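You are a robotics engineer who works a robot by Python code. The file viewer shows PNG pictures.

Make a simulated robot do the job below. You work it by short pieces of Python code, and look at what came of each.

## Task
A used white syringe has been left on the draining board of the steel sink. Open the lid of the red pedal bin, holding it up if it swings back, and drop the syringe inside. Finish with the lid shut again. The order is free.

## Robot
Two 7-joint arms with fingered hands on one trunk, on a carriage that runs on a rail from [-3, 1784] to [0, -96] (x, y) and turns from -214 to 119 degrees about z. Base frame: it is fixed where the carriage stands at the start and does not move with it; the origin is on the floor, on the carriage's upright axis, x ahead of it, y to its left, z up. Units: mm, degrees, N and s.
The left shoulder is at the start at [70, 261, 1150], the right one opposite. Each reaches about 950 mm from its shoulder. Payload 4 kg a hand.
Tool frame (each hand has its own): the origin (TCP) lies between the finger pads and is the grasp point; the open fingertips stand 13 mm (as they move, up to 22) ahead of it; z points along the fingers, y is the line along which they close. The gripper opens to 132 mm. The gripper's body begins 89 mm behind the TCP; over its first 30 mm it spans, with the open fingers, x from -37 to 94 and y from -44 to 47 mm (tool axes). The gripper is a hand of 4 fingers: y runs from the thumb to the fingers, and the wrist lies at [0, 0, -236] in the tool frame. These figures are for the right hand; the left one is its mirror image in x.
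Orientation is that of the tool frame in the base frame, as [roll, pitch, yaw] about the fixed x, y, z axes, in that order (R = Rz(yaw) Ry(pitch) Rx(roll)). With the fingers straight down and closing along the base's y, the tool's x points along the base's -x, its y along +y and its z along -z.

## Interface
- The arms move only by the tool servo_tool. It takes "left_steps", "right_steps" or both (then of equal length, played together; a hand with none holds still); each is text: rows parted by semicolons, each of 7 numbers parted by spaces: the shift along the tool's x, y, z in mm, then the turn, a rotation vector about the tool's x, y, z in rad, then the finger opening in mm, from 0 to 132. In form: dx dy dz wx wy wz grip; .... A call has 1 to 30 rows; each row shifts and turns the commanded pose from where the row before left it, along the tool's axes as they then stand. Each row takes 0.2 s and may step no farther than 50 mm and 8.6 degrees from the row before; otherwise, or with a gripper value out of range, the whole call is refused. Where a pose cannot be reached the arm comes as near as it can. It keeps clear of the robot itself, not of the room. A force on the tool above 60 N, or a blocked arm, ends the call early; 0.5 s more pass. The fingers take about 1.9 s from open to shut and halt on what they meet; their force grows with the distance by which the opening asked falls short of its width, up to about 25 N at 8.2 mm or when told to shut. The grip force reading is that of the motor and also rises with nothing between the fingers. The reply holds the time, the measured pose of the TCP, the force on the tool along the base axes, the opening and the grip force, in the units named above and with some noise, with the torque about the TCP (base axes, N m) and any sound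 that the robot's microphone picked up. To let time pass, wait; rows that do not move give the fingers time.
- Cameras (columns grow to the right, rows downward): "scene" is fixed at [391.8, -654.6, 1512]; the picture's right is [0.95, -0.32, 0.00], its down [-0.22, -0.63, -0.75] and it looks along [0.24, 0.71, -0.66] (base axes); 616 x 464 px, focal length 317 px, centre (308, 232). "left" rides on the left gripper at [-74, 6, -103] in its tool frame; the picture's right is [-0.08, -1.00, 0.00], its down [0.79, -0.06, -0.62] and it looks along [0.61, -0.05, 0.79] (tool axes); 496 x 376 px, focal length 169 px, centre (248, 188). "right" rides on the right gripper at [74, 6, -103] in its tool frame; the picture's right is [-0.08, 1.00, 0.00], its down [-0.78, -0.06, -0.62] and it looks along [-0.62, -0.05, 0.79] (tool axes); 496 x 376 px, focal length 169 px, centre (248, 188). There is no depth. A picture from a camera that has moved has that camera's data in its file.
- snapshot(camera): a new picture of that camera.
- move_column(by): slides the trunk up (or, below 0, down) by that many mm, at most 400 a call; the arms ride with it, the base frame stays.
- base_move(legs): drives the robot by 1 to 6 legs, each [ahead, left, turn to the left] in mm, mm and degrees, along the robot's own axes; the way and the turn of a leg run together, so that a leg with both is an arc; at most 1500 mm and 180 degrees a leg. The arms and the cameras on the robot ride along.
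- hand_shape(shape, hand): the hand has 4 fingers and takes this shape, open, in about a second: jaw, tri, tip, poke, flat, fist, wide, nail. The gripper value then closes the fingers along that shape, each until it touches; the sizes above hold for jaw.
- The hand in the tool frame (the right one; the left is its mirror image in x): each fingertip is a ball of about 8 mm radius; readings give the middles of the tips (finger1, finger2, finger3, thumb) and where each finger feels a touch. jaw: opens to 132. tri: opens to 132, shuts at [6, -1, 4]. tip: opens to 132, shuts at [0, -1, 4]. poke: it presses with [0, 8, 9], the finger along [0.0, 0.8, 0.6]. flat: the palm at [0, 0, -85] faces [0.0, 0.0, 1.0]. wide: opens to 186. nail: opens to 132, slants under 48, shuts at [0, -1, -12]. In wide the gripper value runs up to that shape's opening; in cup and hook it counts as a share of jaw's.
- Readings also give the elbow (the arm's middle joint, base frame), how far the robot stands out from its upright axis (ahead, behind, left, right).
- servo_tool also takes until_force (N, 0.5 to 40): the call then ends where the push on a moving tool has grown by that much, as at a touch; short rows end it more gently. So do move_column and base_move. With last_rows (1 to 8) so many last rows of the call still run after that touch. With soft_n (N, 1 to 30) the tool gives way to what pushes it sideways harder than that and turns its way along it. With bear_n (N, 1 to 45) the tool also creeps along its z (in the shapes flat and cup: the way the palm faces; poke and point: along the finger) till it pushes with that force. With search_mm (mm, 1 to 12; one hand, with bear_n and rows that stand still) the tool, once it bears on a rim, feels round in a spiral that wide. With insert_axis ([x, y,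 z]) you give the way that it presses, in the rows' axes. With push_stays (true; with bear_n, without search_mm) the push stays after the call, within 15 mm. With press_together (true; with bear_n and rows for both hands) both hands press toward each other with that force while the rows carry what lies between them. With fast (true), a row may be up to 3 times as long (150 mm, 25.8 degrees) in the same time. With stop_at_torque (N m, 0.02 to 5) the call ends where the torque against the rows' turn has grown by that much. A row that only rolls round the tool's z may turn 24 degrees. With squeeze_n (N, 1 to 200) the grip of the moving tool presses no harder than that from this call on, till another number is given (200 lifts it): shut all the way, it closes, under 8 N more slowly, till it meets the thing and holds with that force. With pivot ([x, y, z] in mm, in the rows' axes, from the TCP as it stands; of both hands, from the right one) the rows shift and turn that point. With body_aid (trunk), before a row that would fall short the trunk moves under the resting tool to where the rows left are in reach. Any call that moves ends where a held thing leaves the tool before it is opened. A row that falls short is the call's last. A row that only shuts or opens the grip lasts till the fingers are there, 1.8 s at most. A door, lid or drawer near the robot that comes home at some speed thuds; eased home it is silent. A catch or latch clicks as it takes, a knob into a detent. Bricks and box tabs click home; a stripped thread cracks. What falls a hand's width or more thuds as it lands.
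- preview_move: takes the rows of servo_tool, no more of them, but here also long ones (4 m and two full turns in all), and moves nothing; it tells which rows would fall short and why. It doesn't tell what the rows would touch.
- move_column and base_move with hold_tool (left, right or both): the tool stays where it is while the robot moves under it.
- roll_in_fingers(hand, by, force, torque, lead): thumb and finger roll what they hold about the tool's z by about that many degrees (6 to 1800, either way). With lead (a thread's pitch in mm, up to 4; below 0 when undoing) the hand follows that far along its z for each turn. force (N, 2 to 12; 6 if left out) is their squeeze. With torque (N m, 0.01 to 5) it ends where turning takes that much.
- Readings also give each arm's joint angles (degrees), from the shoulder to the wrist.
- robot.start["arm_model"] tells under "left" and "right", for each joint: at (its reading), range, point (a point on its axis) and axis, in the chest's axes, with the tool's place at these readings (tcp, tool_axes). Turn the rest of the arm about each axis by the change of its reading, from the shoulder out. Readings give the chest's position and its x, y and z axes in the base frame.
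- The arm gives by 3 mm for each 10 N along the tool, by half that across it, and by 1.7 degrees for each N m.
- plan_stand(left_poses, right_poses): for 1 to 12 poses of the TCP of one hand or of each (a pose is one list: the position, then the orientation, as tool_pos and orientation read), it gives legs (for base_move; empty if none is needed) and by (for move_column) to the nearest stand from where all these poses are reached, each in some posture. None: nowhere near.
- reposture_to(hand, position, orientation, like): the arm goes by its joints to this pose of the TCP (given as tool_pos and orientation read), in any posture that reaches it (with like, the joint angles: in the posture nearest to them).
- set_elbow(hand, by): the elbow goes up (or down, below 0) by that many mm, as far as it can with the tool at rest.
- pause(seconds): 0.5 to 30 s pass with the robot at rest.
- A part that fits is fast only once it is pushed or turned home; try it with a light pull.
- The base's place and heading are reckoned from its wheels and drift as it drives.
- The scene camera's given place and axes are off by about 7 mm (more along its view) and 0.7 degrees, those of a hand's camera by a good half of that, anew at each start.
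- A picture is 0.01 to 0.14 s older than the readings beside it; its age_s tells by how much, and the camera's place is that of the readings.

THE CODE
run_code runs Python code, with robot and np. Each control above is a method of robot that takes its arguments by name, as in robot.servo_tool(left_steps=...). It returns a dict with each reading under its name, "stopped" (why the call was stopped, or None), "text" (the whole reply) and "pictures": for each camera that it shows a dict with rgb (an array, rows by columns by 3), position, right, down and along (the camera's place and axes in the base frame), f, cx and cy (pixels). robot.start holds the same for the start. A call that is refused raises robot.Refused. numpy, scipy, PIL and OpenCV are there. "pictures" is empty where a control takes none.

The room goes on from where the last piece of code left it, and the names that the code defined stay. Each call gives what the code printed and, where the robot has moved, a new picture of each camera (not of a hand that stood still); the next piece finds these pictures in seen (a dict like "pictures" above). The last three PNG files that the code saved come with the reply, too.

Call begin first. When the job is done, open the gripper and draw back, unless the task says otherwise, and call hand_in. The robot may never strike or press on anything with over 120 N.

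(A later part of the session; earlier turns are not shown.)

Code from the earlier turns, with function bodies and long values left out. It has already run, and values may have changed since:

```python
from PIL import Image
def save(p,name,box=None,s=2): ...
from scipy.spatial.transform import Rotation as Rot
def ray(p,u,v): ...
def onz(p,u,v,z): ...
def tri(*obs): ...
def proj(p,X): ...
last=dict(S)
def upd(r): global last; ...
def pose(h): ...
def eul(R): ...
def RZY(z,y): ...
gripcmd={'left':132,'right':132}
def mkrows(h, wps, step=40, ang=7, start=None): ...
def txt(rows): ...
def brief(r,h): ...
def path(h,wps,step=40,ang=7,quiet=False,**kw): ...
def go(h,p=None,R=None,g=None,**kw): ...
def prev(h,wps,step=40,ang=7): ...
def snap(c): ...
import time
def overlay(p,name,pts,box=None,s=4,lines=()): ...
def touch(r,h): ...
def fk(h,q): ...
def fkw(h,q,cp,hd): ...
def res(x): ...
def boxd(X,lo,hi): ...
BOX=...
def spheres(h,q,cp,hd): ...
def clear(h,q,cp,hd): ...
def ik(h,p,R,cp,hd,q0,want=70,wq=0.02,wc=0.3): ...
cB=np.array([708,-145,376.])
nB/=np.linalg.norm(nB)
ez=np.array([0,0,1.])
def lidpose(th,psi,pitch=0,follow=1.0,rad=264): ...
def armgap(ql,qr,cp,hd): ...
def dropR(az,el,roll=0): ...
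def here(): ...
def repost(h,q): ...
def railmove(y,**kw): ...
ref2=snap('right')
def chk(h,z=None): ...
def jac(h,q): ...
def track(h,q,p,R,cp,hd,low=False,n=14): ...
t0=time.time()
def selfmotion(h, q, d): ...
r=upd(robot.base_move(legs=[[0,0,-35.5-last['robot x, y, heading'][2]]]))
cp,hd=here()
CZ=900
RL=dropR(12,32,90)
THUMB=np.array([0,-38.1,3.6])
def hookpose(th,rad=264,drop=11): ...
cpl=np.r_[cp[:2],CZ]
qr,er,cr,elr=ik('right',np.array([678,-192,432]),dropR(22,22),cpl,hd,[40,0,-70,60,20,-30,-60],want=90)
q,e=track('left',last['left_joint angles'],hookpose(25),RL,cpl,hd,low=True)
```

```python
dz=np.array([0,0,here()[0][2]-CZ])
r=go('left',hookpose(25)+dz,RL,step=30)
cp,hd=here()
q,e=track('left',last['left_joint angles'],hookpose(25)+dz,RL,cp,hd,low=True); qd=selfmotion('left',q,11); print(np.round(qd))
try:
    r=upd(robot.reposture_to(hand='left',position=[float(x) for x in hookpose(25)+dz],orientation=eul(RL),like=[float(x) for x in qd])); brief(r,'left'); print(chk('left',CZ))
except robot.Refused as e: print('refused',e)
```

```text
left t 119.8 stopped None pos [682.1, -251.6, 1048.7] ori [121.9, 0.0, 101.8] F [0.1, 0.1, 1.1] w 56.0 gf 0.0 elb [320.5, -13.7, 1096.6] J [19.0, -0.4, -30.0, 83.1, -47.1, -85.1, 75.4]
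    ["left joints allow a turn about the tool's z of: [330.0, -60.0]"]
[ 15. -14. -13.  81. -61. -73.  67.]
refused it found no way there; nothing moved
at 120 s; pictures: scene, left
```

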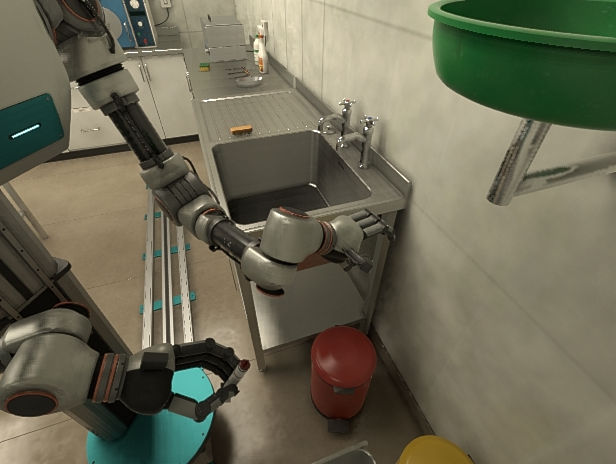

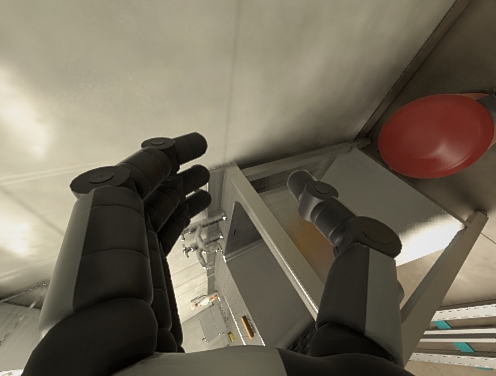

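```python
cp,hd=here()
def simpath(h,q,p0,R0,p1,R1,cp,hd,n=6):
    for s in np.linspace(0,1,n+1)[1:]:
        q,e=track(h,q,p0+(p1-p0)*s,R0*Rot.from_rotvec((R0.inv()*R1).as_rotvec()*s),cp,hd)
    return q,e
p25=hookpose(25)+dz
for pa,Ra in (([700,-100,1150],dropR(-10,32,90)),([700,0,1120],dropR(-10,32,90)),([680,100,1100],dropR(0,32,90)),([640,-50,1200],dropR(-10,32,90)),([700,-100,1150],dropR(-25,45,90))):
    pa=np.array(pa,float)
    q,e=simpath('left',last['left_joint angles'],p25,RL,pa,Ra,cp,hd); q2,e=track('left',q,pa,Ra,cp,hd,low=True)
    q3,e=simpath('left',q2,pa,Ra,p25,RL,cp,hd)
    print(pa,np.round(q),np.round(q2),np.round(q3),{k:int(v.min()) for k,v in clear('left',q2,cp,hd)[0].items() if v.min()<200})
```

```text
[ 700. -100. 1150.] [  4.  23. -16. 125. -18. -81.  47.] [  5.   2.  -3. 124. -24. -76.  24.] [ 15. -16. -10.  81. -64. -70.  65.] {'sink': 133, 'green': -1, 'chest': 42, 'column': 155}
[ 700.    0. 1120.] [-13.  33.  -5. 129. -12. -69.  52.] [ -3.  -0.  13. 129. -11. -69.  11.] [ 15. -27.   3.  80. -75. -60.  61.] {'sink': 148, 'green': 103, 'chest': 40, 'column': 137}
[ 680.  100. 1100.] [-28.  34.   5. 130. -16. -65.  61.] [ -8.  -5.  26. 131. -10. -65.   9.] [ 17. -33.  12.  80. -81. -53.  59.] {'sink': 152, 'green': 179, 'chest': 27, 'column': 106}
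[ 640.  -50. 1200.] [ -2.  24. -12. 142. -18. -92.  42.] [  1.   1.  -2. 141. -22. -88.  18.] [ 15. -16. -11.  81. -64. -71.  65.] {'sink': 143, 'green': 69, 'chest': 41, 'column': 146}
[ 700. -100. 1150.] [  8.  26.  -8. 128.   8. -90.  30.] [ 12.   5.   4. 126.  -1. -94.   7.] [ 15. -16. -10.  81. -64. -70.  65.] {'sink': 122, 'green': 18, 'chest': 55, 'column': 184}
at 120 s; pictures: none, as the robot has not moved
```

```python
r=go('left',[695,-115,1115],dropR(-8,32,90),step=30)
r=upd(robot.set_elbow(hand='left',by=-120)); brief(r,'left')
for th in (25,10,0,15,30,45,58,65):
    r=go('left',hookpose(th)+dz,RL,step=30,quiet=True); print(th,r['stopped'],np.round(np.array(r['left_tool_pos'])-hookpose(th)-dz),r['left_elbow'],r['left_joint angles'],chk('left',CZ),[l for l in r['text'].split('\n') if 'reach' in l or 'itself' in l])
touch(r,'right')
```

```text
left t 121.4 stopped None pos [693.8, -115.5, 1115.8] ori [121.9, -0.1, 81.9] F [0.5, 0.0, 0.2] w 56.0 gf 0.0 elb [321.9, 159.7, 1090.6] J [3.4, 21.3, -20.0, 120.0, -23.8, -78.6, 52.0]
    ["left joints allow a turn about the tool's z of: [300.0, -80.0]"]
left t 122.4 stopped None pos [694.2, -114.3, 1115.8] ori [122.1, -0.1, 82.0] F [-0.8, 0.2, -0.2] w 56.0 gf 0.0 elb [292.4, 117.9, 1075.0] J [2.4, 12.8, -13.8, 119.5, -26.2, -75.8, 43.0]
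    ['left hand out of reach, approached as far as the arm can: row 1']
25 None [ 2. -1.  1.] [286.5, -39.9, 1092.9] [17.1, -6.9, -21.4, 82.0, -54.4, -79.6, 70.5] ({'sink': 58, 'trough': 148, 'chest': 0}, 'gap', 117) []
10 None [-0.  2. -2.] [287.0, -36.1, 1092.6] [16.5, -6.4, -23.8, 70.8, -56.1, -74.0, 81.8] ({'sink': 58, 'chest': 1}, 'gap', 102) []
0 None [ 1. -0.  2.] [288.6, -41.6, 1096.5] [17.6, -6.6, -24.5, 61.7, -57.9, -70.6, 89.6] ({'sink': 58, 'yellow': 144, 'chest': 0}, 'gap', 110) []
15 None [-4. -0.  0.] [280.2, -41.6, 1094.5] [16.2, -7.2, -22.7, 75.1, -56.0, -75.7, 77.5] ({'sink': 62, 'chest': 0}, 'gap', 100) []
30 None [2. 0. 1.] [290.5, -34.8, 1097.6] [17.4, -6.0, -21.2, 86.0, -52.8, -81.2, 66.7] ({'sink': 54, 'trough': 148, 'chest': 4}, 'gap', 130) []
45 None [-2.  0. -2.] [302.2, -31.0, 1095.5] [18.1, -4.7, -18.0, 96.0, -50.3, -85.5, 56.9] ({'sink': 45, 'chest': 10}, 'gap', 177) []
58 None [ 1. -1.  1.] [324.1, -20.2, 1099.4] [19.7, -1.6, -14.5, 103.5, -45.7, -88.8, 49.4] ({'sink': 24, 'chest': 23}, 'gap', 208) []
65 None [-1.  1. -0.] [330.1, -8.0, 1099.8] [19.8, 0.1, -12.0, 107.2, -43.4, -89.9, 45.6] ({'sink': 11, 'chest': 30}, 'gap', 225) []
   w 13.8 gf 7.8 tips [[22.5, 13.0, 4.5], [0.3, 13.1, 5.0], [-22.6, 14.8, 5.5], [0.1, -16.5, 3.6]] touch [[22.9, 6.9, 7.0], [-0.1, 7.3, 5.3], [-23.1, 7.4, 7.2], [0.0, -8.9, 6.0]]
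at 131 s; pictures: scene, left
```

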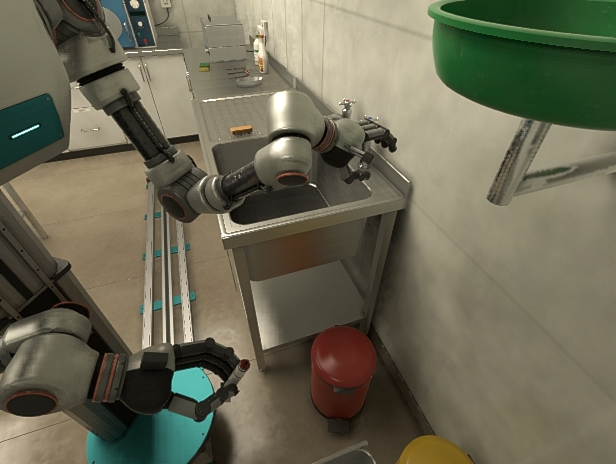

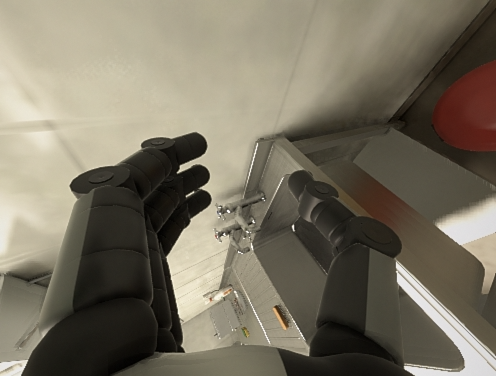

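```python
r=go('left',[695,10,1110],dropR(-10,32,90),step=30)
for i in range(2):
    r=upd(robot.set_elbow(hand='left',by=-120)); brief(r,'left')
def notes(r): return [l for l in r['text'].split('\n') if ('reach' in l or 'itself' in l or 'sound' in l or 'heard' in l)]
for th in (65,45,20,0,20,45,58,65):
    r=go('left',hookpose(th)+dz,RL,step=35,quiet=True); print(th,r['stopped'],np.round(np.array(r['left_tool_pos'])-hookpose(th)-dz),r['left_elbow'],r['left_joint angles'],chk('left',CZ),notes(r))
touch(r,'right')
```

```text
left t 132.6 stopped None pos [695.4, 9.6, 1109.8] ori [121.8, -0.2, 79.6] F [0.4, -0.3, -0.4] w 56.0 gf 0.1 elb [238.2, 201.1, 1083.4] J [-12.0, 17.1, 4.5, 128.5, -11.3, -66.1, 32.7]
    ["left joints allow a turn about the tool's z of: [280.0, -70.0]"]
left t 133.6 stopped None pos [696.2, 10.2, 1108.9] ori [121.9, -0.2, 79.8] F [0.4, -0.1, -0.1] w 56.0 gf 0.0 elb [220.3, 132.0, 1069.8] J [-7.8, 5.8, 10.7, 128.8, -10.3, -66.6, 18.4]
    ['left hand out of reach, approached as far as the arm can: row 1']
left t 134.1 stopped None pos [695.6, 8.7, 1107.2] ori [121.9, -0.2, 79.8] F [0.0, 0.4, -0.3] w 56.0 gf 0.1 elb [220.3, 132.0, 1069.8] J [-7.8, 5.8, 10.7, 128.8, -10.4, -66.6, 18.5]
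    ['left hand out of reach, approached as far as the arm can: row 1']
65 None [2. 1. 2.] [303.4, -49.4, 1106.2] [20.3, -8.1, -4.9, 106.1, -48.7, -84.0, 38.7] ({'sink': 52, 'chest': 0}, 'gap', 181) []
45 None [-0.  2. -0.] [289.5, -43.4, 1097.7] [17.4, -7.5, -14.9, 96.0, -52.6, -82.5, 54.5] ({'sink': 58, 'chest': 0}, 'gap', 164) []
20 None [-1. -3. -1.] [281.8, -42.9, 1093.6] [16.5, -7.5, -22.0, 78.2, -55.9, -77.2, 74.1] ({'sink': 62, 'chest': -1}, 'gap', 104) []
0 None [ 1.  1. -1.] [290.0, -39.6, 1093.7] [17.5, -6.6, -24.3, 61.4, -57.8, -70.6, 89.5] ({'sink': 57, 'yellow': 144, 'chest': 0}, 'gap', 111) []
20 None [-1.  2.  2.] [278.5, -37.3, 1093.6] [16.1, -7.2, -21.7, 79.6, -55.3, -77.2, 73.4] ({'sink': 61, 'chest': 0}, 'gap', 107) []
45 None [ 2. -1.  2.] [303.1, -35.9, 1097.3] [18.5, -4.9, -17.6, 95.9, -50.2, -85.2, 56.6] ({'sink': 45, 'chest': 9}, 'gap', 177) []
58 None [ 0. -2.  0.] [321.4, -18.0, 1098.9] [19.3, -2.0, -14.6, 103.3, -46.4, -88.4, 49.4] ({'sink': 27, 'chest': 21}, 'gap', 205) []
65 None [ 0.  1. -3.] [330.9, -8.4, 1097.7] [19.6, -0.2, -11.8, 106.8, -43.8, -89.1, 45.6] ({'sink': 14, 'chest': 29}, 'gap', 223) []
   w 13.8 gf 8.1 tips [[22.5, 13.0, 4.5], [0.3, 13.1, 5.0], [-22.6, 14.8, 5.5], [0.1, -16.5, 3.6]] touch [[22.4, 6.9, 6.7], [-0.6, 7.5, 6.2], [-23.2, 7.6, 6.9], [0.1, -9.3, 5.8]]
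at 143 s; pictures: scene
```

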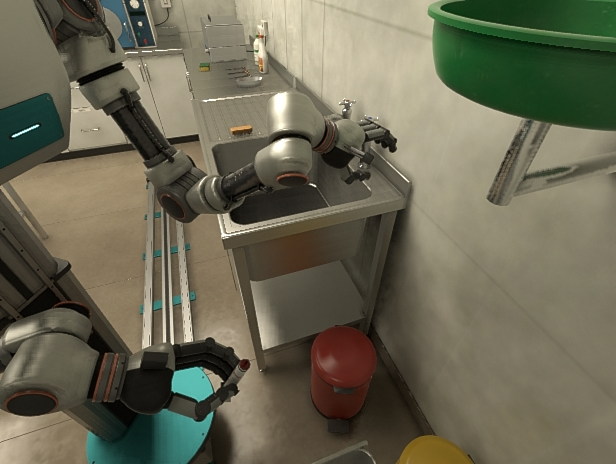

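```python
def chestd(h,q):
    P,t,Rm=fk(h,q); X=np.array([P[1]+(P[3]-P[1])*s for s in (0.6,0.8,1.0)]+[P[4]]); r=np.array([62,62,62,55])
    return (boxd(X,[-110,-165,-200],[170,165,130])-r).min()
def track2(h,q,p,R,cp,hd):
    q,e=track(h,q,p,R,cp,hd)
    for i in range(12):
        c=chestd(h,q)
        if c>=-0.5 and q[1]>-22: break
        J,Je,t,Rm=jac(h,q); nv=np.linalg.svd(J)[2][-1]
        if chestd(h,q+nv)<c: nv=-nv
        q,e=track(h,q+nv*3,p,R,cp,hd,n=4)
    return q,e
def hookpose(th,R,rad=264,drop=11):
    ax=np.cross(nB,ez); H=cB-127*nB; Q=Rot.from_rotvec(ax*np.radians(th))
    return H+Q.apply(nB*rad-ez*drop)-R.apply(THUMB)
BOX['sink']=([372,52,840],[1500,2500,908]); BOX['leg']=([384,60,-500],[432,112,908]); BOX['bowl']=([400,100,-500],[1500,2500,908])
def sinkd(h,q,cp,hd):
    d=clear(h,q,cp,hd)[0]; return int(min(d['sink'].min(),d['leg'].min(),d['bowl'].min()))
t0=time.time()
for hd,cz in ((-28,900),(-28,950),(-32,920),(-36,860),(-36,900)):
    cp=np.array([0,-88,cz]); print('---',hd,cz); QR=[]
    for pd,az,elv in (([678,-195,435],15,25),([678,-195,435],28,25)):
        q=np.array(last['right_joint angles']); pa=np.array([385,-375,490.]); Ra=dropR(0,28); m=[]
        for s in np.linspace(0,1,8):
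            q,e=track2('right',q,pa+(np.array(pd)-pa)*s,dropR(az*s,elv),cp,hd); m.append(clear('right',q,cp,hd)[0]['trough'].min())
        QR.append(q); print('  R',az,round(e),np.round(q),'chest',round(chestd('right',q)),'trough',int(min(m)))
    for az1,el1 in ((12,32),(25,32),(35,32),(35,40),(30,25)):
        q=np.array([17.5,-8,-24.3,61.4,-57.8,-70.6,89.5]); o=[]
        for th in (0,10,20,30,40,50,57,63):
            s=min(1,th/60); R=dropR(12+(az1-12)*s,32+(el1-32)*s,90); q,e=track2('left',q,hookpose(th,R),R,cp,hd); o.append(sinkd('left',q,cp,hd))
        print('  L',az1,el1,o,np.round(q),'gaps',[int(armgap(q,x,cp,hd)) for x in QR])
print(time.time()-t0)
```

```text
--- -28 900
  R 15 0 [ 36.  -8. -76.  50. -31. -17. -17.] chest -3 trough 78
  R 28 0 [ 36.  -7. -68.  57.  21. -15. -79.] chest 0 trough 71
  L 12 32 [45, 39, 31, 21, 7, -9, -23, -37] [ 27.   6. -31. 101. -35. -95.  58.] gaps [60, 67]
  L 25 32 [45, 44, 42, 36, 27, 15, 5, -6] [  31.    2.  -30.   91.  -42. -102.   66.] gaps [49, 49]
  L 35 32 [45, 44, 43, 38, 31, 20, 11, 1] [  35.    0.  -31.   84.  -43. -108.   73.] gaps [39, 45]
  L 35 40 [45, 44, 43, 39, 32, 22, 14, 5] [  36.   -1.  -27.   85.  -38. -110.   70.] gaps [56, 55]
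  L 30 25 [45, 46, 45, 40, 31, 19, 8, -3] [  31.    2.  -33.   86.  -49. -102.   72.] gaps [24, 24]
--- -28 950
  R 15 0 [ 26. -22. -37.  31. -56.   1. -35.] chest -60 trough 96
  R 28 0 [ 38. -11. -76.  41.  17.  -1. -69.] chest -11 trough 79
  L 12 32 [44, 29, 14, -1, -19, -37, -46, -52] [ 26.  13. -38.  98. -30. -93.  69.] gaps [54, 66]
  L 25 32 [44, 36, 27, 16, 3, -12, -24, -38] [  29.    7.  -37.   89.  -36. -101.   75.] gaps [54, 53]
  L 35 32 [44, 40, 36, 30, 21, 9, 0, -9] [  33.    3.  -36.   81.  -39. -106.   81.] gaps [57, 52]
  L 35 40 [44, 40, 35, 29, 21, 10, 0, -9] [  34.    2.  -31.   83.  -33. -107.   78.] gaps [78, 86]
  L 30 25 [44, 39, 32, 23, 11, -4, -16, -30] [  30.    6.  -40.   83.  -43. -102.   82.] gaps [26, 21]
--- -32 920
  R 15 0 [ 35. -17. -67.  33. -59.  -5.  -0.] chest -32 trough 78
  R 28 0 [ 41. -12. -84.  41.  11.  -2. -56.] chest -10 trough 65
  L 12 32 [62, 63, 60, 53, 43, 29, 17, 5] [ 21.   2. -20. 102. -41. -89.  53.] gaps [60, 69]
  L 25 32 [62, 60, 60, 56, 49, 39, 30, 19] [ 25.  -0. -21.  93. -48. -97.  62.] gaps [44, 58]
  L 35 32 [62, 57, 58, 55, 50, 41, 32, 23] [  29.   -1.  -22.   86.  -50. -103.   70.] gaps [34, 56]
  L 35 40 [62, 58, 53, 51, 46, 37, 30, 21] [  32.   -1.  -19.   88.  -43. -107.   68.] gaps [53, 79]
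  L 30 25 [62, 61, 61, 57, 50, 40, 31, 20] [ 25.  -0. -24.  88. -55. -97.  70.] gaps [22, 26]
--- -36 860
  R 15 0 [ 47. -13. -95.  48. -23. -18.  -6.] chest 0 trough 61
  R 28 0 [ 45. -12. -85.  53.  23. -12. -65.] chest 0 trough 60
  L 12 32 [76, 73, 72, 67, 59, 48, 39, 29] [ 24.  -0. -13. 109. -43. -95.  42.] gaps [34, 42]
  L 25 32 [76, 69, 70, 67, 61, 53, 45, 37] [  28.   -2.  -14.  100.  -51. -101.   52.] gaps [14, 23]
  L 35 32 [76, 71, 67, 65, 59, 51, 44, 37] [  32.   -2.  -15.   93.  -55. -106.   60.] gaps [7, 15]
  L 35 40 [76, 72, 68, 61, 56, 48, 41, 34] [  34.   -2.  -12.   94.  -48. -111.   58.] gaps [14, 28]
  L 30 25 [76, 69, 70, 67, 61, 53, 44, 35] [  27.   -1.  -17.   96.  -59. -100.   59.] gaps [-3, 15]
--- -36 900
  R 15 0 [ 41. -18. -82.  32. -54.  -6.  10.] chest -24 trough 59
  R 28 0 [ 45. -16. -91.  41.  18.  -2. -57.] chest -11 trough 51
  L 12 32 [71, 72, 72, 71, 65, 55, 44, 33] [ 19.  -1. -12. 107. -44. -89.  46.] gaps [48, 73]
  L 25 32 [71, 71, 70, 69, 66, 58, 49, 41] [ 24.  -2. -13.  98. -52. -96.  56.] gaps [28, 54]
  L 35 32 [71, 69, 69, 65, 60, 52, 45, 36] [  28.   -1.  -15.   91.  -54. -103.   64.] gaps [20, 48]
  L 35 40 [71, 69, 67, 65, 60, 53, 46, 39] [  30.   -3.  -11.   92.  -48. -106.   61.] gaps [31, 56]
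  L 30 25 [71, 71, 68, 66, 60, 50, 42, 33] [ 24.  -0. -17.  94. -58. -97.  64.] gaps [12, 29]
7.4424216747283936
at 143 s; pictures: none, as the robot has not moved
```

```python
CZ=885; dz=np.array([0,0,here()[0][2]-CZ])
def RLth(th): s=min(1,th/60); return dropR(12+8*s,32+2*s,90)
def chk(h,z=None):
    cp,hd=here()
    if z: cp[2]=z
    q=last[h+'_joint angles']; d=clear(h,q,cp,hd)[0]
    return {'sink':sinkd(h,q,cp,hd),'trough':int(d['trough'].min()),'chest':int(chestd(h,q)),'gap':int(armgap(last['left_joint angles'],last['right_joint angles'],cp,hd))}
r=go('left',hookpose(62,RLth(62))+dz,RLth(62)); print(chk('left',CZ))
pD=np.array([682,-185,440.]); RD=dropR(27,25)
WP=[(np.array([440,-345,470.]),dropR(8,26)),(np.array([540,-280,460.]),dropR(18,25)),(np.array([620,-225,450.]),dropR(24,25)),(pD,RD)]
prev('right',[(p+dz,R,None) for p,R in WP])
```

```text
left t 143.8 stopped None pos [721.1, -145.9, 1195.6] ori [124.3, 0.0, 109.7] F [0.0, 0.4, 0.3] w 56.0 gf 0.0 elb [338.9, -49.0, 1112.6] J [24.7, -3.9, -11.7, 101.8, -49.0, -95.6, 48.6]
    ["left joints allow a turn about the tool's z of: [250.0, -40.0]"]
{'sink': 45, 'trough': 194, 'chest': 15, 'gap': 204}
every row is in reach
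right fingertips at the last pose, as now bent (base frame): [[672.0, -176.0, 972.0], [680.0, -172.0, 993.0], [688.0, -167.0, 1014.0], [692.0, -198.0, 994.0]]
at 144 s; pictures: scene, left
```

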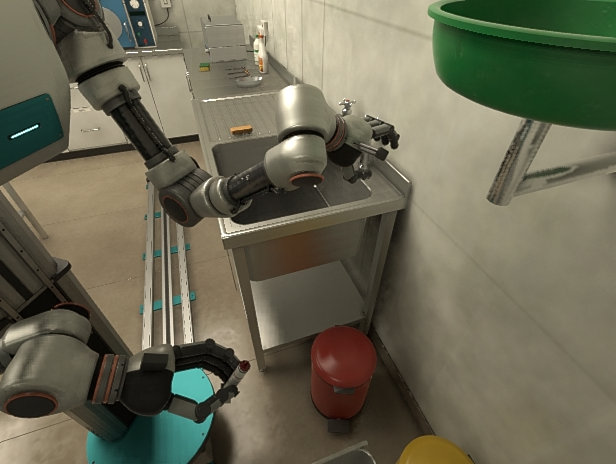

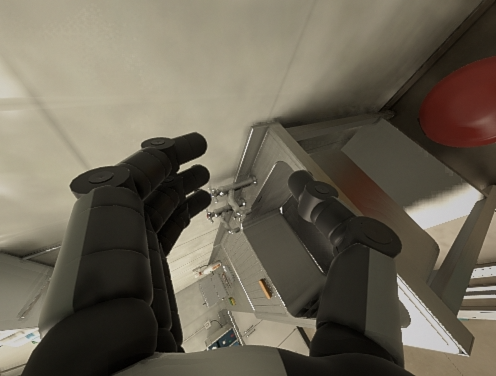

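```python
print(chk('right',CZ))
for p,R in WP:
    r=go('right',p+dz,R,step=30,quiet=True); print(r['stopped'],np.round(np.array(r['right_tool_pos'])-p-dz),r['right_elbow'],r['right_joint angles'],chk('right',CZ),notes(r),r['chest position'])
save(snap('scene'),'a.png',None,2)
pRs=np.array([380,-372,470.]); RRs=dropR(2,26)
for p,R in WP[-2::-1]+[(pRs,RRs)]:
    r=go('right',p+dz,R,step=30,quiet=True); print(r['stopped'],np.round(np.array(r['right_tool_pos'])-p-dz),r['right_elbow'],r['right_joint angles'],chk('right',CZ),notes(r))
touch(r,'right')
```

```text
{'sink': 379, 'trough': 94, 'chest': 51, 'gap': 204}
None [-1. -1. -1.] [-102.7, -361.2, 1069.9] [-2.2, 7.1, -44.0, 112.4, 1.3, -41.9, -87.4] {'sink': 335, 'trough': 100, 'chest': 51, 'gap': 145} [] [0.4, -86.6, 1438.3]
None [ 2. -0.  2.] [0.2, -374.5, 1079.8] [12.4, -0.6, -50.7, 93.8, 12.4, -36.9, -93.4] {'sink': 280, 'trough': 98, 'chest': 18, 'gap': 64} [] [0.1, -85.8, 1440.5]
None [-0.  2. -0.] [90.1, -378.0, 1118.8] [25.8, -7.8, -60.1, 73.1, 19.2, -27.7, -90.7] {'sink': 239, 'trough': 92, 'chest': -12, 'gap': 11} [] [0.4, -86.2, 1440.5]
None [-1. -1. -2.] [180.0, -376.3, 1186.9] [43.8, -15.5, -85.0, 45.9, 18.8, -8.6, -62.3] {'sink': 228, 'trough': 86, 'chest': -11, 'gap': 30} [] [0.8, -85.2, 1438.9]
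None [-1.  1.  0.] [112.1, -434.8, 1141.6] [36.2, -1.7, -78.1, 70.8, 6.9, -20.2, -58.5] {'sink': 258, 'trough': 35, 'chest': 17, 'gap': 48} []
None [ 1. -2.  1.] [23.6, -474.4, 1114.9] [26.9, 10.9, -72.5, 90.8, -3.2, -28.6, -54.7] {'sink': 304, 'trough': 15, 'chest': 58, 'gap': 95} []
None [-1.  4.  0.] [-85.8, -486.6, 1096.9] [13.7, 22.3, -65.2, 109.5, -13.4, -38.1, -50.1] {'sink': 360, 'trough': 7, 'chest': 103, 'gap': 147} []
None [ 0. -2.  0.] [-151.3, -481.8, 1098.0] [4.0, 27.6, -60.1, 116.3, -21.5, -38.8, -46.2] {'sink': 398, 'trough': 10, 'chest': 123, 'gap': 187} []
   w 13.8 gf 7.7 tips [[22.5, 13.0, 4.5], [-0.3, 13.6, 3.3], [-23.3, 13.0, 4.6], [0.1, -16.5, 3.6]] touch [[22.7, 7.4, 7.1], [0.2, 7.2, 6.0], [-22.9, 6.5, 7.2], [0.0, -9.0, 4.5]]
at 154 s; pictures: scene, right, a.png
```

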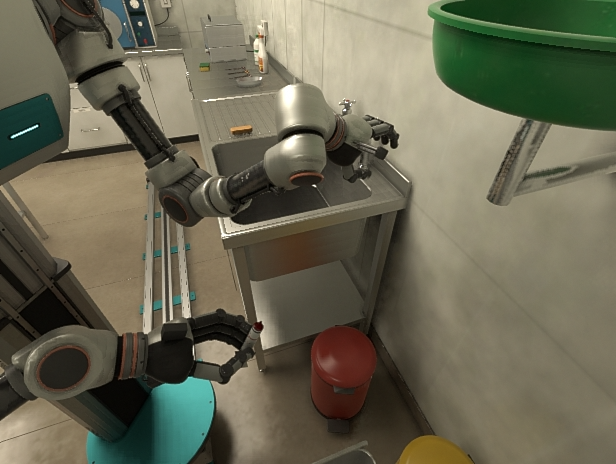

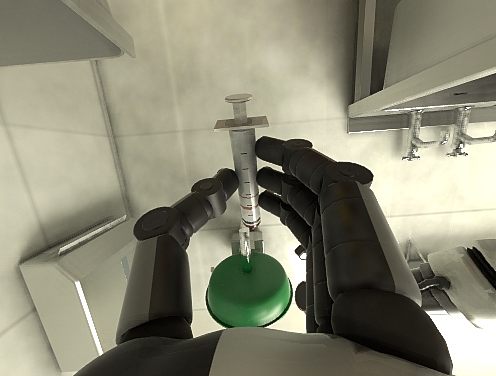

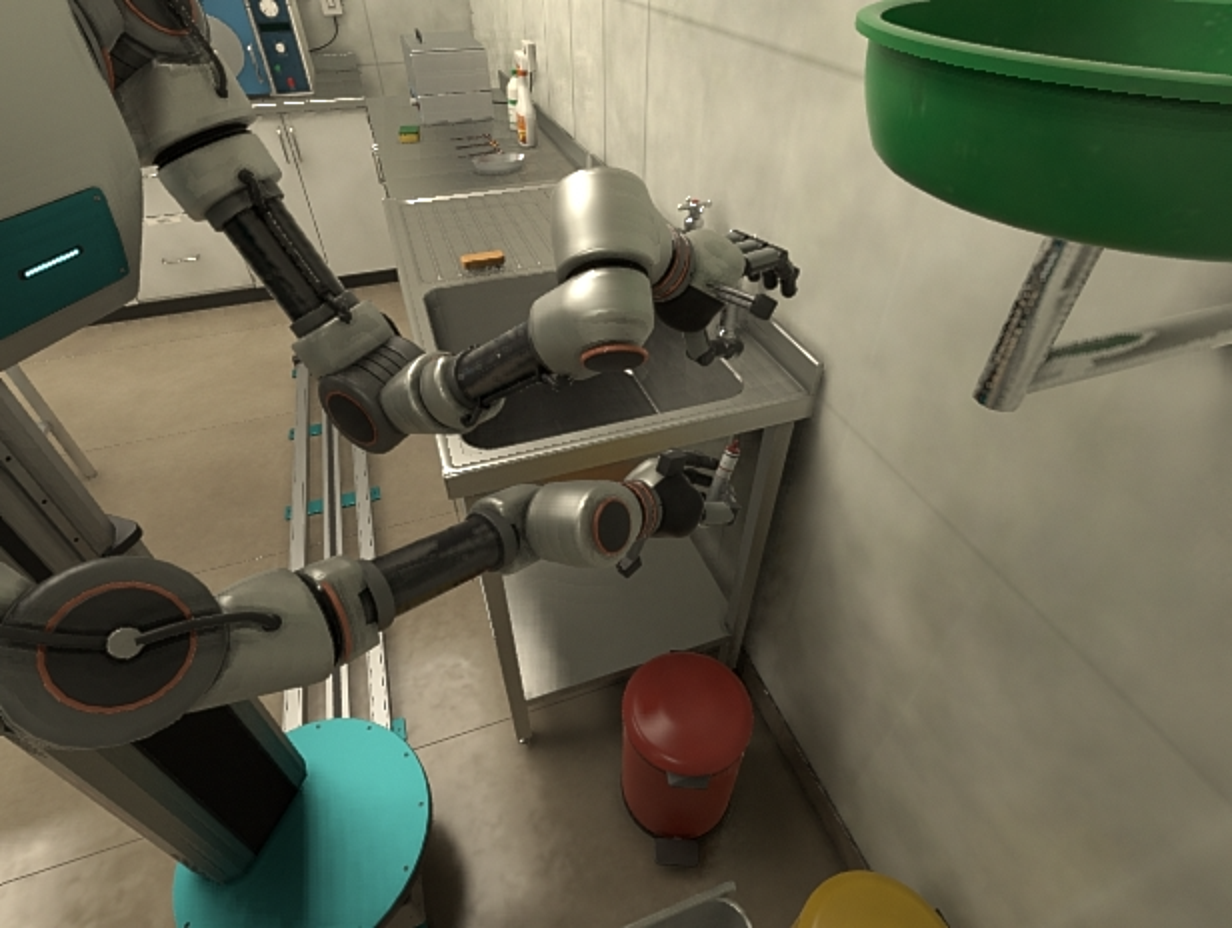

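```python
r=upd(robot.set_elbow(hand='right',by=-120)); brief(r,'right'); print(chk('right',CZ))
r=go('left',hookpose(35,RLth(35))+dz,RLth(35),quiet=True)
r=go('left',np.array([620,-265,500])+dz,RLth(0)); print(chk('left',CZ))
for z in (1440,1300,1200,1100,1000,885): print(z,chk('left',z),chk('right',z))
```

```text
right t 155.4 stopped None pos [380.1, -372.0, 1024.7] ori [180.0, 63.9, -178.0] F [0.4, 0.1, 0.6] w 13.4 gf 7.7 elb [-163.7, -349.9, 1073.1] J [-11.1, 10.6, -40.2, 119.7, -4.1, -40.7, -84.6]
    ['right hand out of reach, approached as far as the arm can: row 1']
{'sink': 365, 'trough': 95, 'chest': 64, 'gap': 187}
left t 158.0 stopped None pos [620.9, -264.1, 1056.3] ori [122.1, 0.4, 101.8] F [-0.4, -0.9, 0.3] w 56.0 gf 0.2 elb [260.8, -31.7, 1088.7] J [12.9, -7.5, -29.1, 87.8, -56.2, -86.2, 72.9]
    ["left joints allow a turn about the tool's z of: [330.0, 0.0]"]
{'sink': 79, 'trough': 143, 'chest': -3, 'gap': 15}
1440 {'sink': 165, 'trough': 257, 'chest': -3, 'gap': 15} {'sink': 406, 'trough': 183, 'chest': 64, 'gap': 15}
1300 {'sink': 82, 'trough': 161, 'chest': -3, 'gap': 15} {'sink': 360, 'trough': 110, 'chest': 64, 'gap': 15}
1200 {'sink': 74, 'trough': 130, 'chest': -3, 'gap': 15} {'sink': 353, 'trough': 86, 'chest': 64, 'gap': 15}
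1100 {'sink': 74, 'trough': 130, 'chest': -3, 'gap': 15} {'sink': 357, 'trough': 83, 'chest': 64, 'gap': 15}
1000 {'sink': 78, 'trough': 130, 'chest': -3, 'gap': 15} {'sink': 366, 'trough': 83, 'chest': 64, 'gap': 15}
885 {'sink': 79, 'trough': 143, 'chest': -3, 'gap': 15} {'sink': 366, 'trough': 94, 'chest': 64, 'gap': 15}
at 158 s; pictures: scene, left
```

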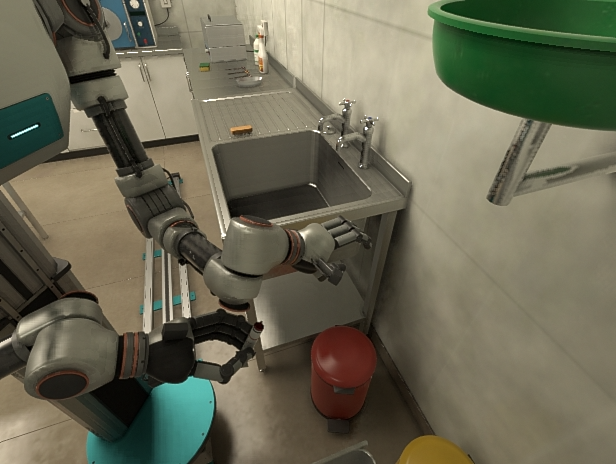

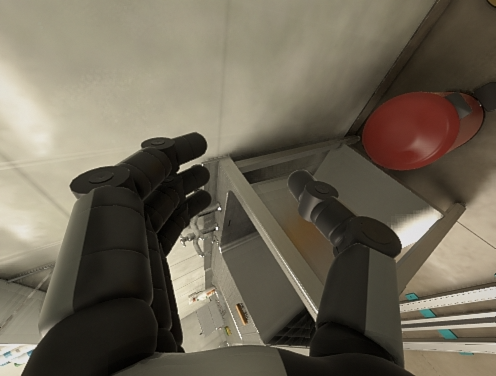

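```python
def gap2(ql,qr,cp,hd):
    X,r,_,tl,Rl=spheres('left',ql,cp,hd);Y,s,_,t,Rm=spheres('right',qr,cp,hd)
    Y=np.vstack([Y,[t+Rm@v for v in ([55,0,7],[0,0,0],[-55,0,7],[0,0,-55])]]); s=np.r_[s,18,30,12,60]
    return int((np.linalg.norm(X[:,None]-Y[None],axis=2)-r[:,None]-s[None]).min())
pRs=np.array([300,-395,390.]); RRs=dropR(0,28)
r=go('right',pRs+dz,RRs,step=25); r=upd(robot.set_elbow(hand='right',by=-60)); brief(r,'right'); touch(r,'right')
cp,hd=here(); cpl=np.r_[cp[:2],CZ]
q0,e=track2('left',last['left_joint angles'],hookpose(0,RLth(0))+[-40,-25,0],RLth(0),cpl,hd)
print('gap now',gap2(last['left_joint angles'],last['right_joint angles'],cp,hd),'at pre-hook',gap2(q0,last['right_joint angles'],cpl,hd))
ok=True
for z in (1300,1200,1100,1000,885):
    a,b=chk('left',z),chk('right',z); print(z,a,b); ok&=min(a['sink'],b['trough'])>50
if ok:
    r=upd(robot.move_column(by=-280,until_force=8)); print(r['stopped'],r['chest position']); touch(r,'right')
```

```text
right t 159.6 stopped None pos [298.6, -394.9, 944.8] ori [-179.5, 61.9, -179.6] F [-0.5, -0.1, -1.1] w 13.4 gf 7.5 elb [-244.6, -338.9, 1093.5] J [-22.7, 16.2, -34.5, 115.3, -4.7, -25.8, -85.4]
    ["right joints allow a turn about the tool's z of: [90.0, -210.0]"]
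right t 160.0 stopped None pos [298.6, -395.0, 944.8] ori [-179.5, 61.9, -179.6] F [0.3, -0.7, 0.2] w 13.4 gf 8.2 elb [-244.6, -338.9, 1093.5] J [-22.7, 16.1, -34.5, 115.3, -4.7, -25.8, -85.4]
    ['right hand out of reach, approached as far as the arm can: row 1']
   w 13.4 gf 8.2 tips [[22.5, 13.0, 4.5], [0.1, 12.5, 5.0], [-23.3, 13.0, 4.6], [0.1, -16.5, 3.6]] touch [[22.8, 7.4, 7.8], [0.7, 7.2, 7.1], [-23.0, 7.5, 7.3], [0.5, -8.9, 6.6]]
gap now 81 at pre-hook 18
1300 {'sink': 83, 'trough': 161, 'chest': -3, 'gap': 123} {'sink': 406, 'trough': 76, 'chest': 85, 'gap': 123}
1200 {'sink': 74, 'trough': 130, 'chest': -3, 'gap': 123} {'sink': 407, 'trough': 70, 'chest': 85, 'gap': 123}
1100 {'sink': 75, 'trough': 129, 'chest': -3, 'gap': 123} {'sink': 420, 'trough': 70, 'chest': 85, 'gap': 123}
1000 {'sink': 79, 'trough': 129, 'chest': -3, 'gap': 123} {'sink': 420, 'trough': 71, 'chest': 85, 'gap': 123}
885 {'sink': 79, 'trough': 142, 'chest': -3, 'gap': 123} {'sink': 420, 'trough': 109, 'chest': 85, 'gap': 123}
None [0.6, -85.1, 1160.9]
   w 12.3 gf 8.2 tips [[22.5, 13.0, 4.5], [0.1, 12.5, 5.0], [-23.3, 13.0, 4.6], [0.1, -16.5, 3.6]] touch [[22.8, 7.4, 7.4], [-0.2, 7.2, 5.9], [-22.6, 7.4, 6.8], [0.1, -8.8, 5.9]]
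at 178 s; pictures: scene, right, left
```

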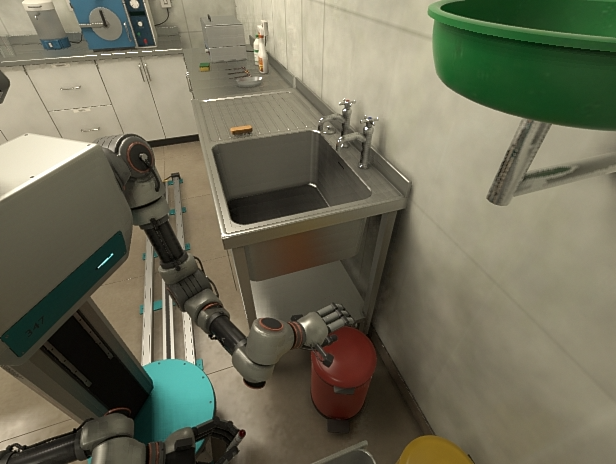

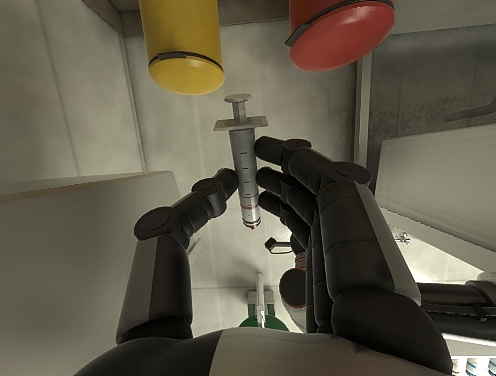

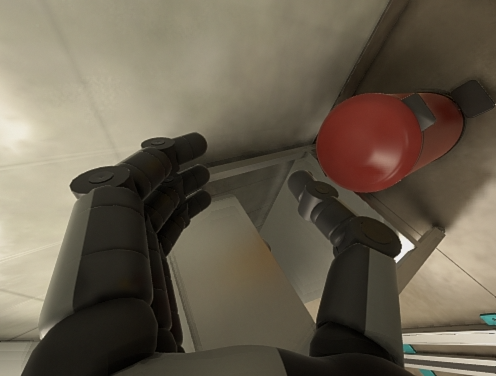

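```python
lcD=seen['left']; now=seen['right']
r=upd(robot.move_column(by=float(CZ-last['chest position'][2]))); print(r['stopped'],r['chest position']); touch(r,'right'); brief(r,'left'); brief(r,'right')
lcE=snap('left'); rcE=snap('right')
im=np.hstack([ref2['rgb'][80:240,190:300],now['rgb'][80:240,190:300],rcE['rgb'][80:240,190:300]])
Image.fromarray(im.astype(np.uint8)).resize((330*5,160*5),Image.BICUBIC).save('a.png')
save(lcE,'b.png',None,3); save(rcE,'c.png',None,3)
```

```text
None [-0.7, -86.5, 884.4]
   w 12.8 gf 7.9 tips [[22.5, 13.0, 4.5], [-0.2, 12.7, 4.9], [-22.5, 14.1, 4.7], [0.1, -16.5, 3.6]] touch [[22.6, 5.8, 7.1], [0.2, 6.7, 5.6], [-23.2, 7.0, 6.6], [-0.2, -9.5, 6.2]]
left t 182.0 stopped None pos [620.6, -264.9, 501.0] ori [122.1, 0.4, 101.8] F [1.0, -0.9, -0.1] w 56.0 gf 0.0 elb [262.4, -31.6, 532.5] J [13.2, -7.1, -29.5, 87.7, -55.7, -86.5, 73.2]
right t 182.0 stopped None pos [298.3, -394.6, 388.8] ori [-179.5, 61.9, -179.6] F [0.4, -0.6, 0.6] w 12.8 gf 7.9 elb [-237.7, -340.4, 539.9] J [-22.7, 16.0, -34.3, 115.2, -4.4, -25.8, -85.8]
at 182 s; pictures: scene, right, left, a.png, b.png, c.png
```

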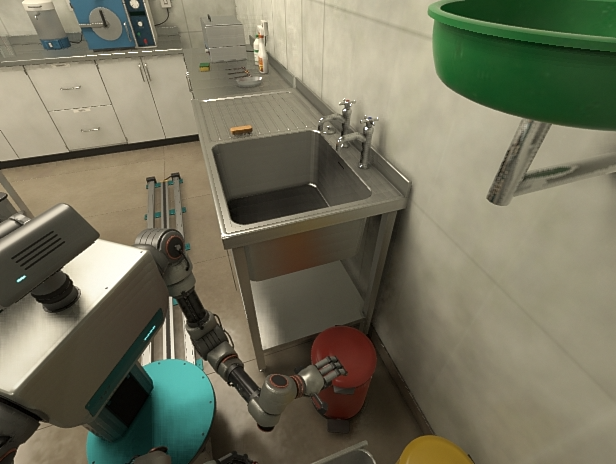

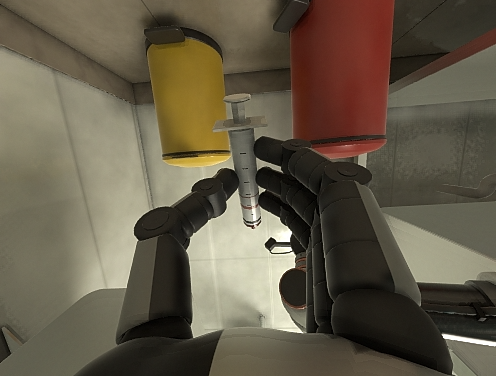

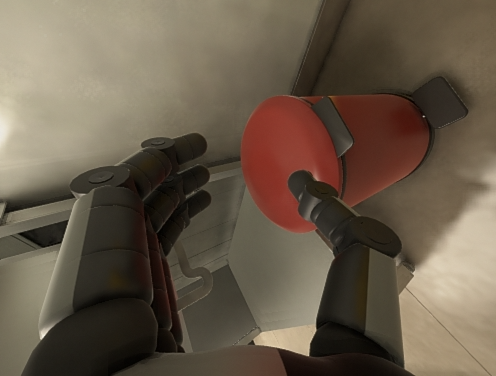

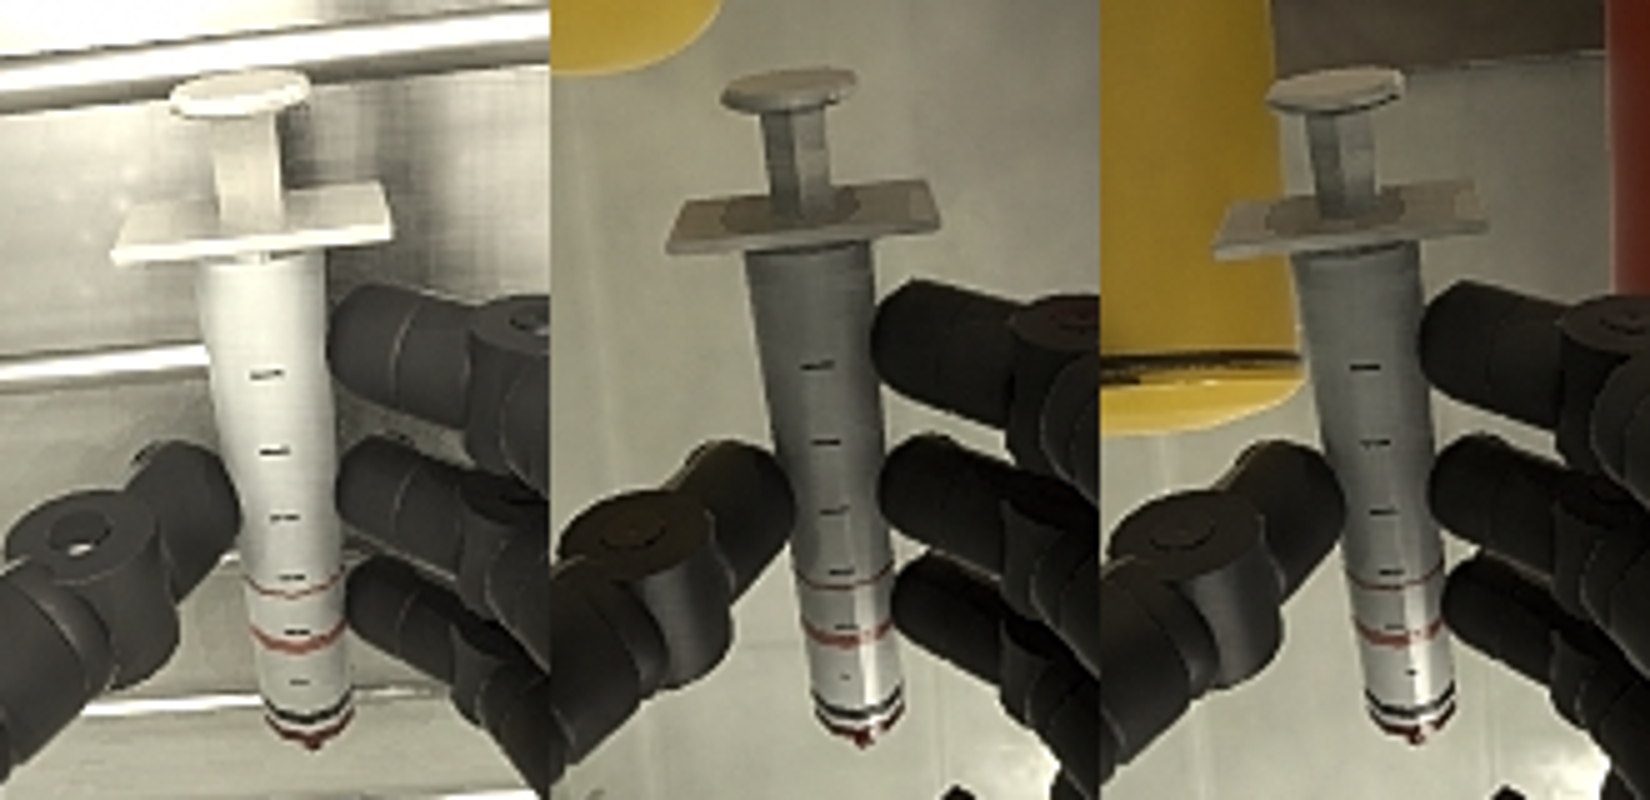

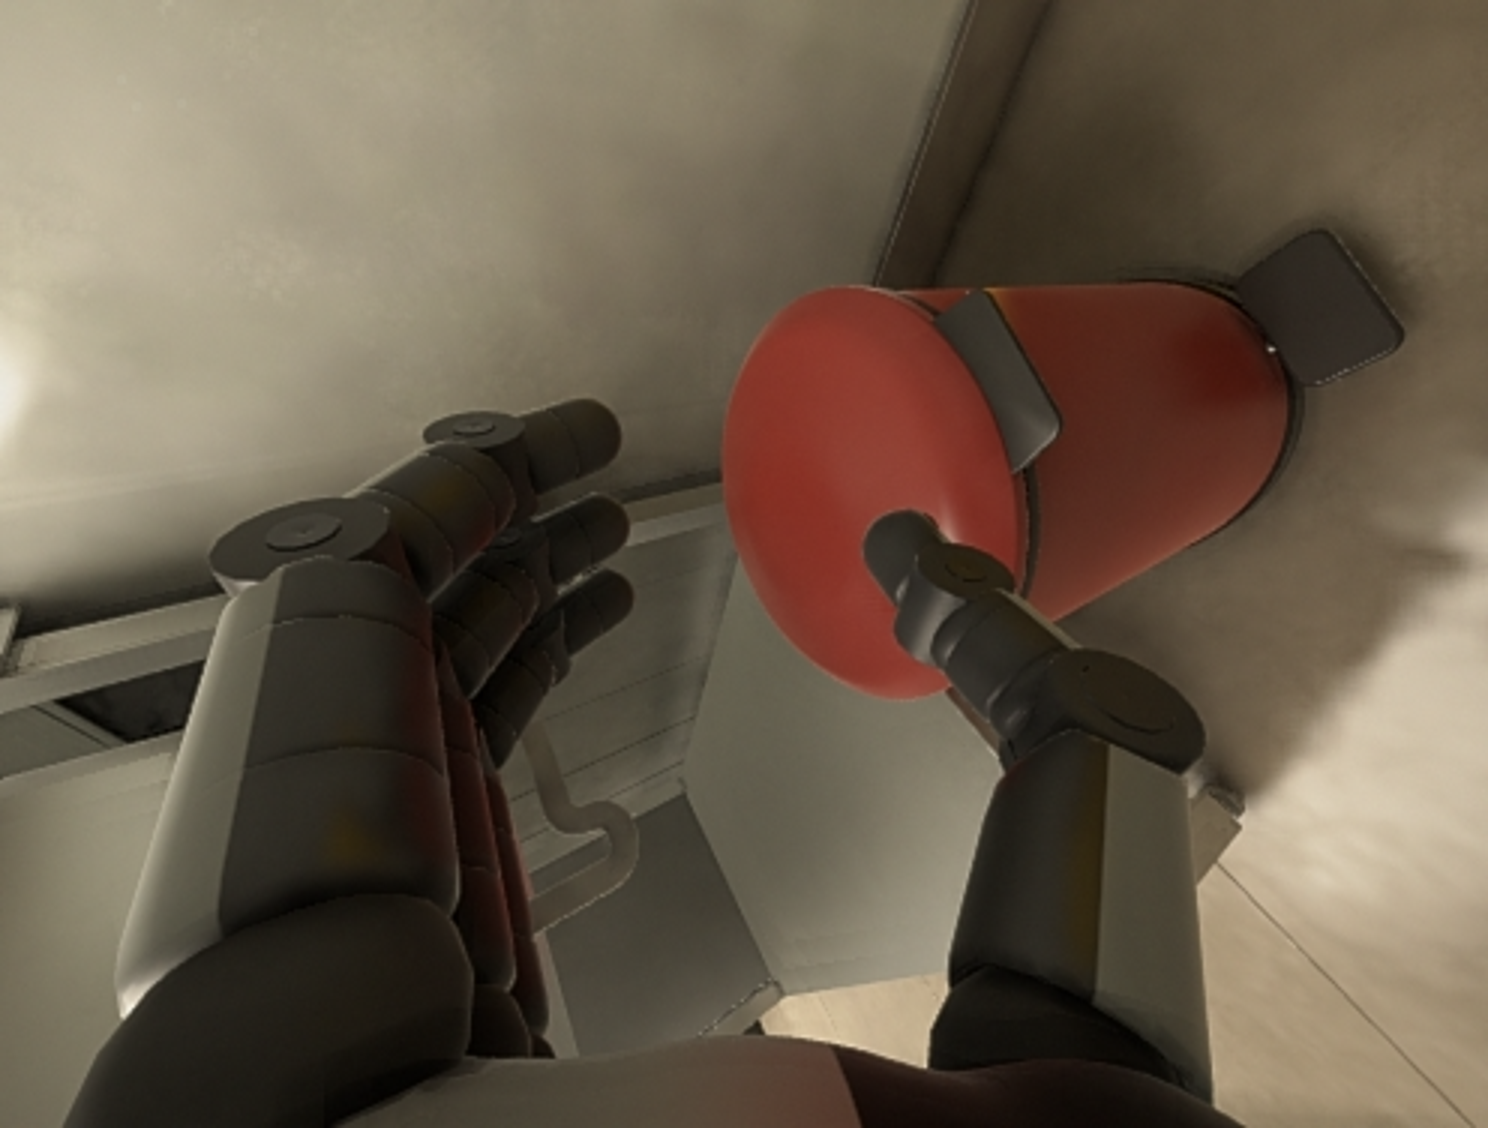

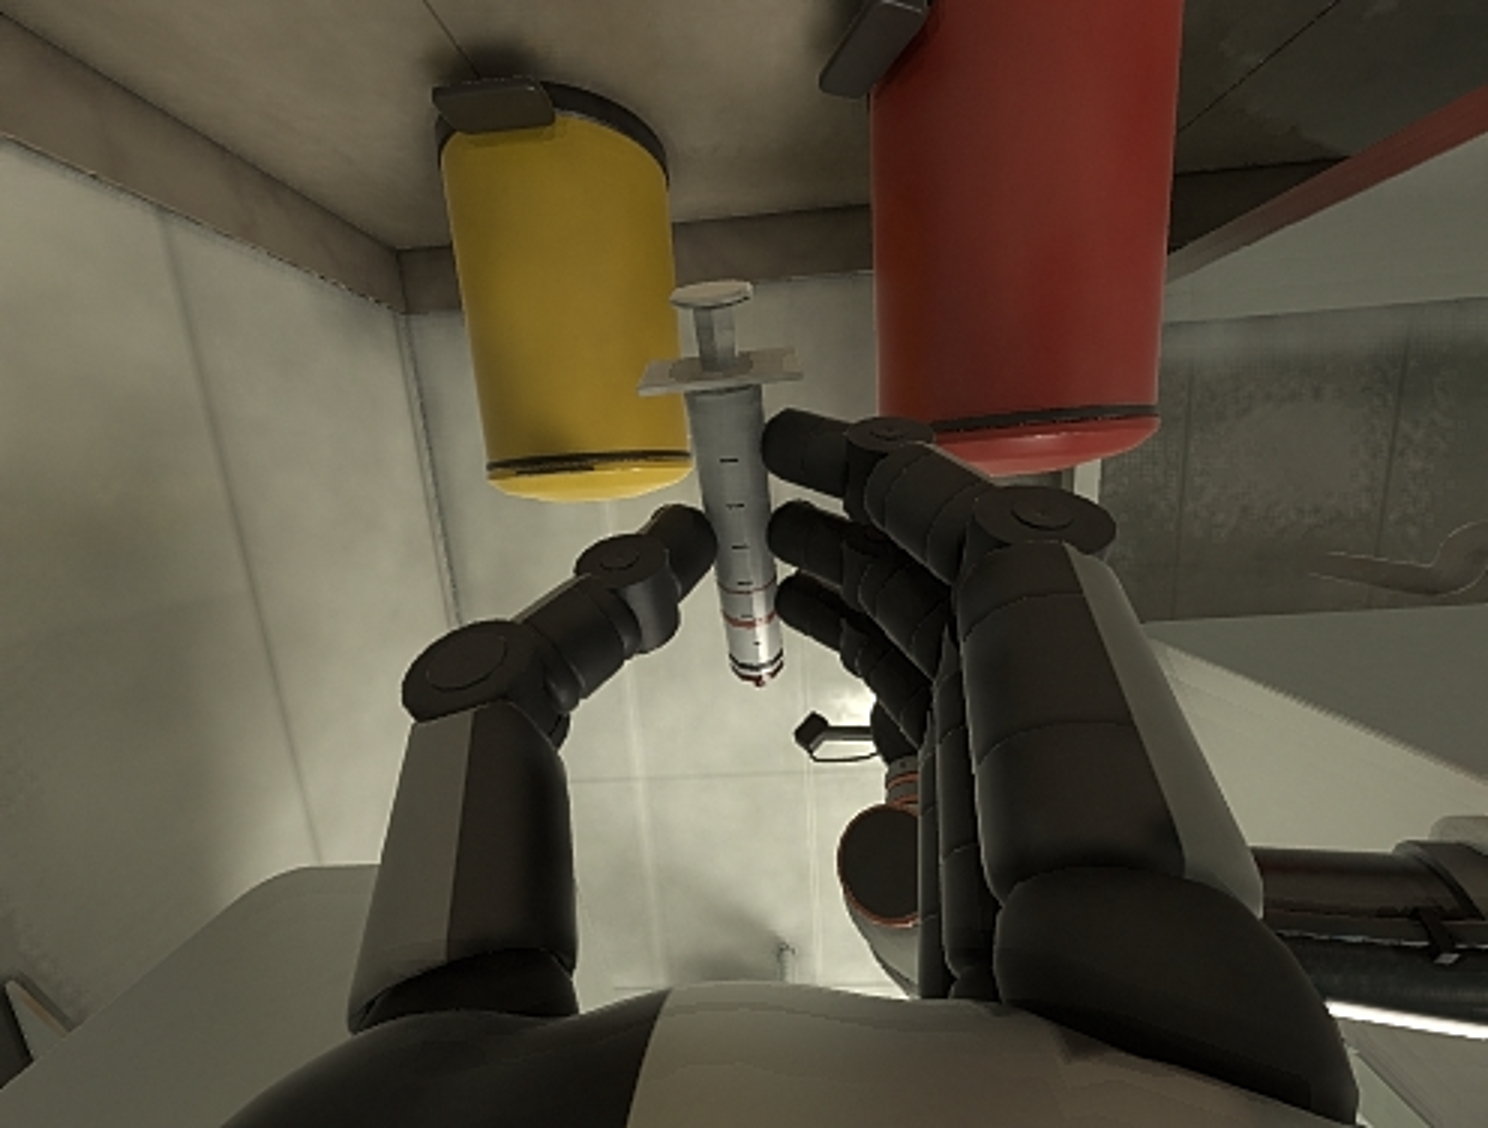

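```python
r=go('left',[630,-305,445],RLth(0),step=30); print(chk('left'),gap2(last['left_joint angles'],last['right_joint angles'],*here()))
lcF=snap('left')
save(lcD,'a.png',(380,70,460,150),12); save(lcE,'b.png',(290,80,380,170),12); save(lcF,'c.png',(200,90,380,270),6)
```

```text
left t 183.0 stopped None pos [629.5, -303.9, 446.0] ori [121.8, -0.5, 102.1] F [0.6, 0.3, 0.5] w 56.0 gf 0.1 elb [284.5, -51.4, 544.7] J [18.3, -7.7, -33.3, 71.0, -54.1, -83.5, 84.8]
    ["left joints allow a turn about the tool's z of: [330.0, 0.0]"]
{'sink': 75, 'trough': 127, 'chest': -6, 'gap': 96} 26
at 183 s; pictures: scene, left, a.png, b.png, c.png
```

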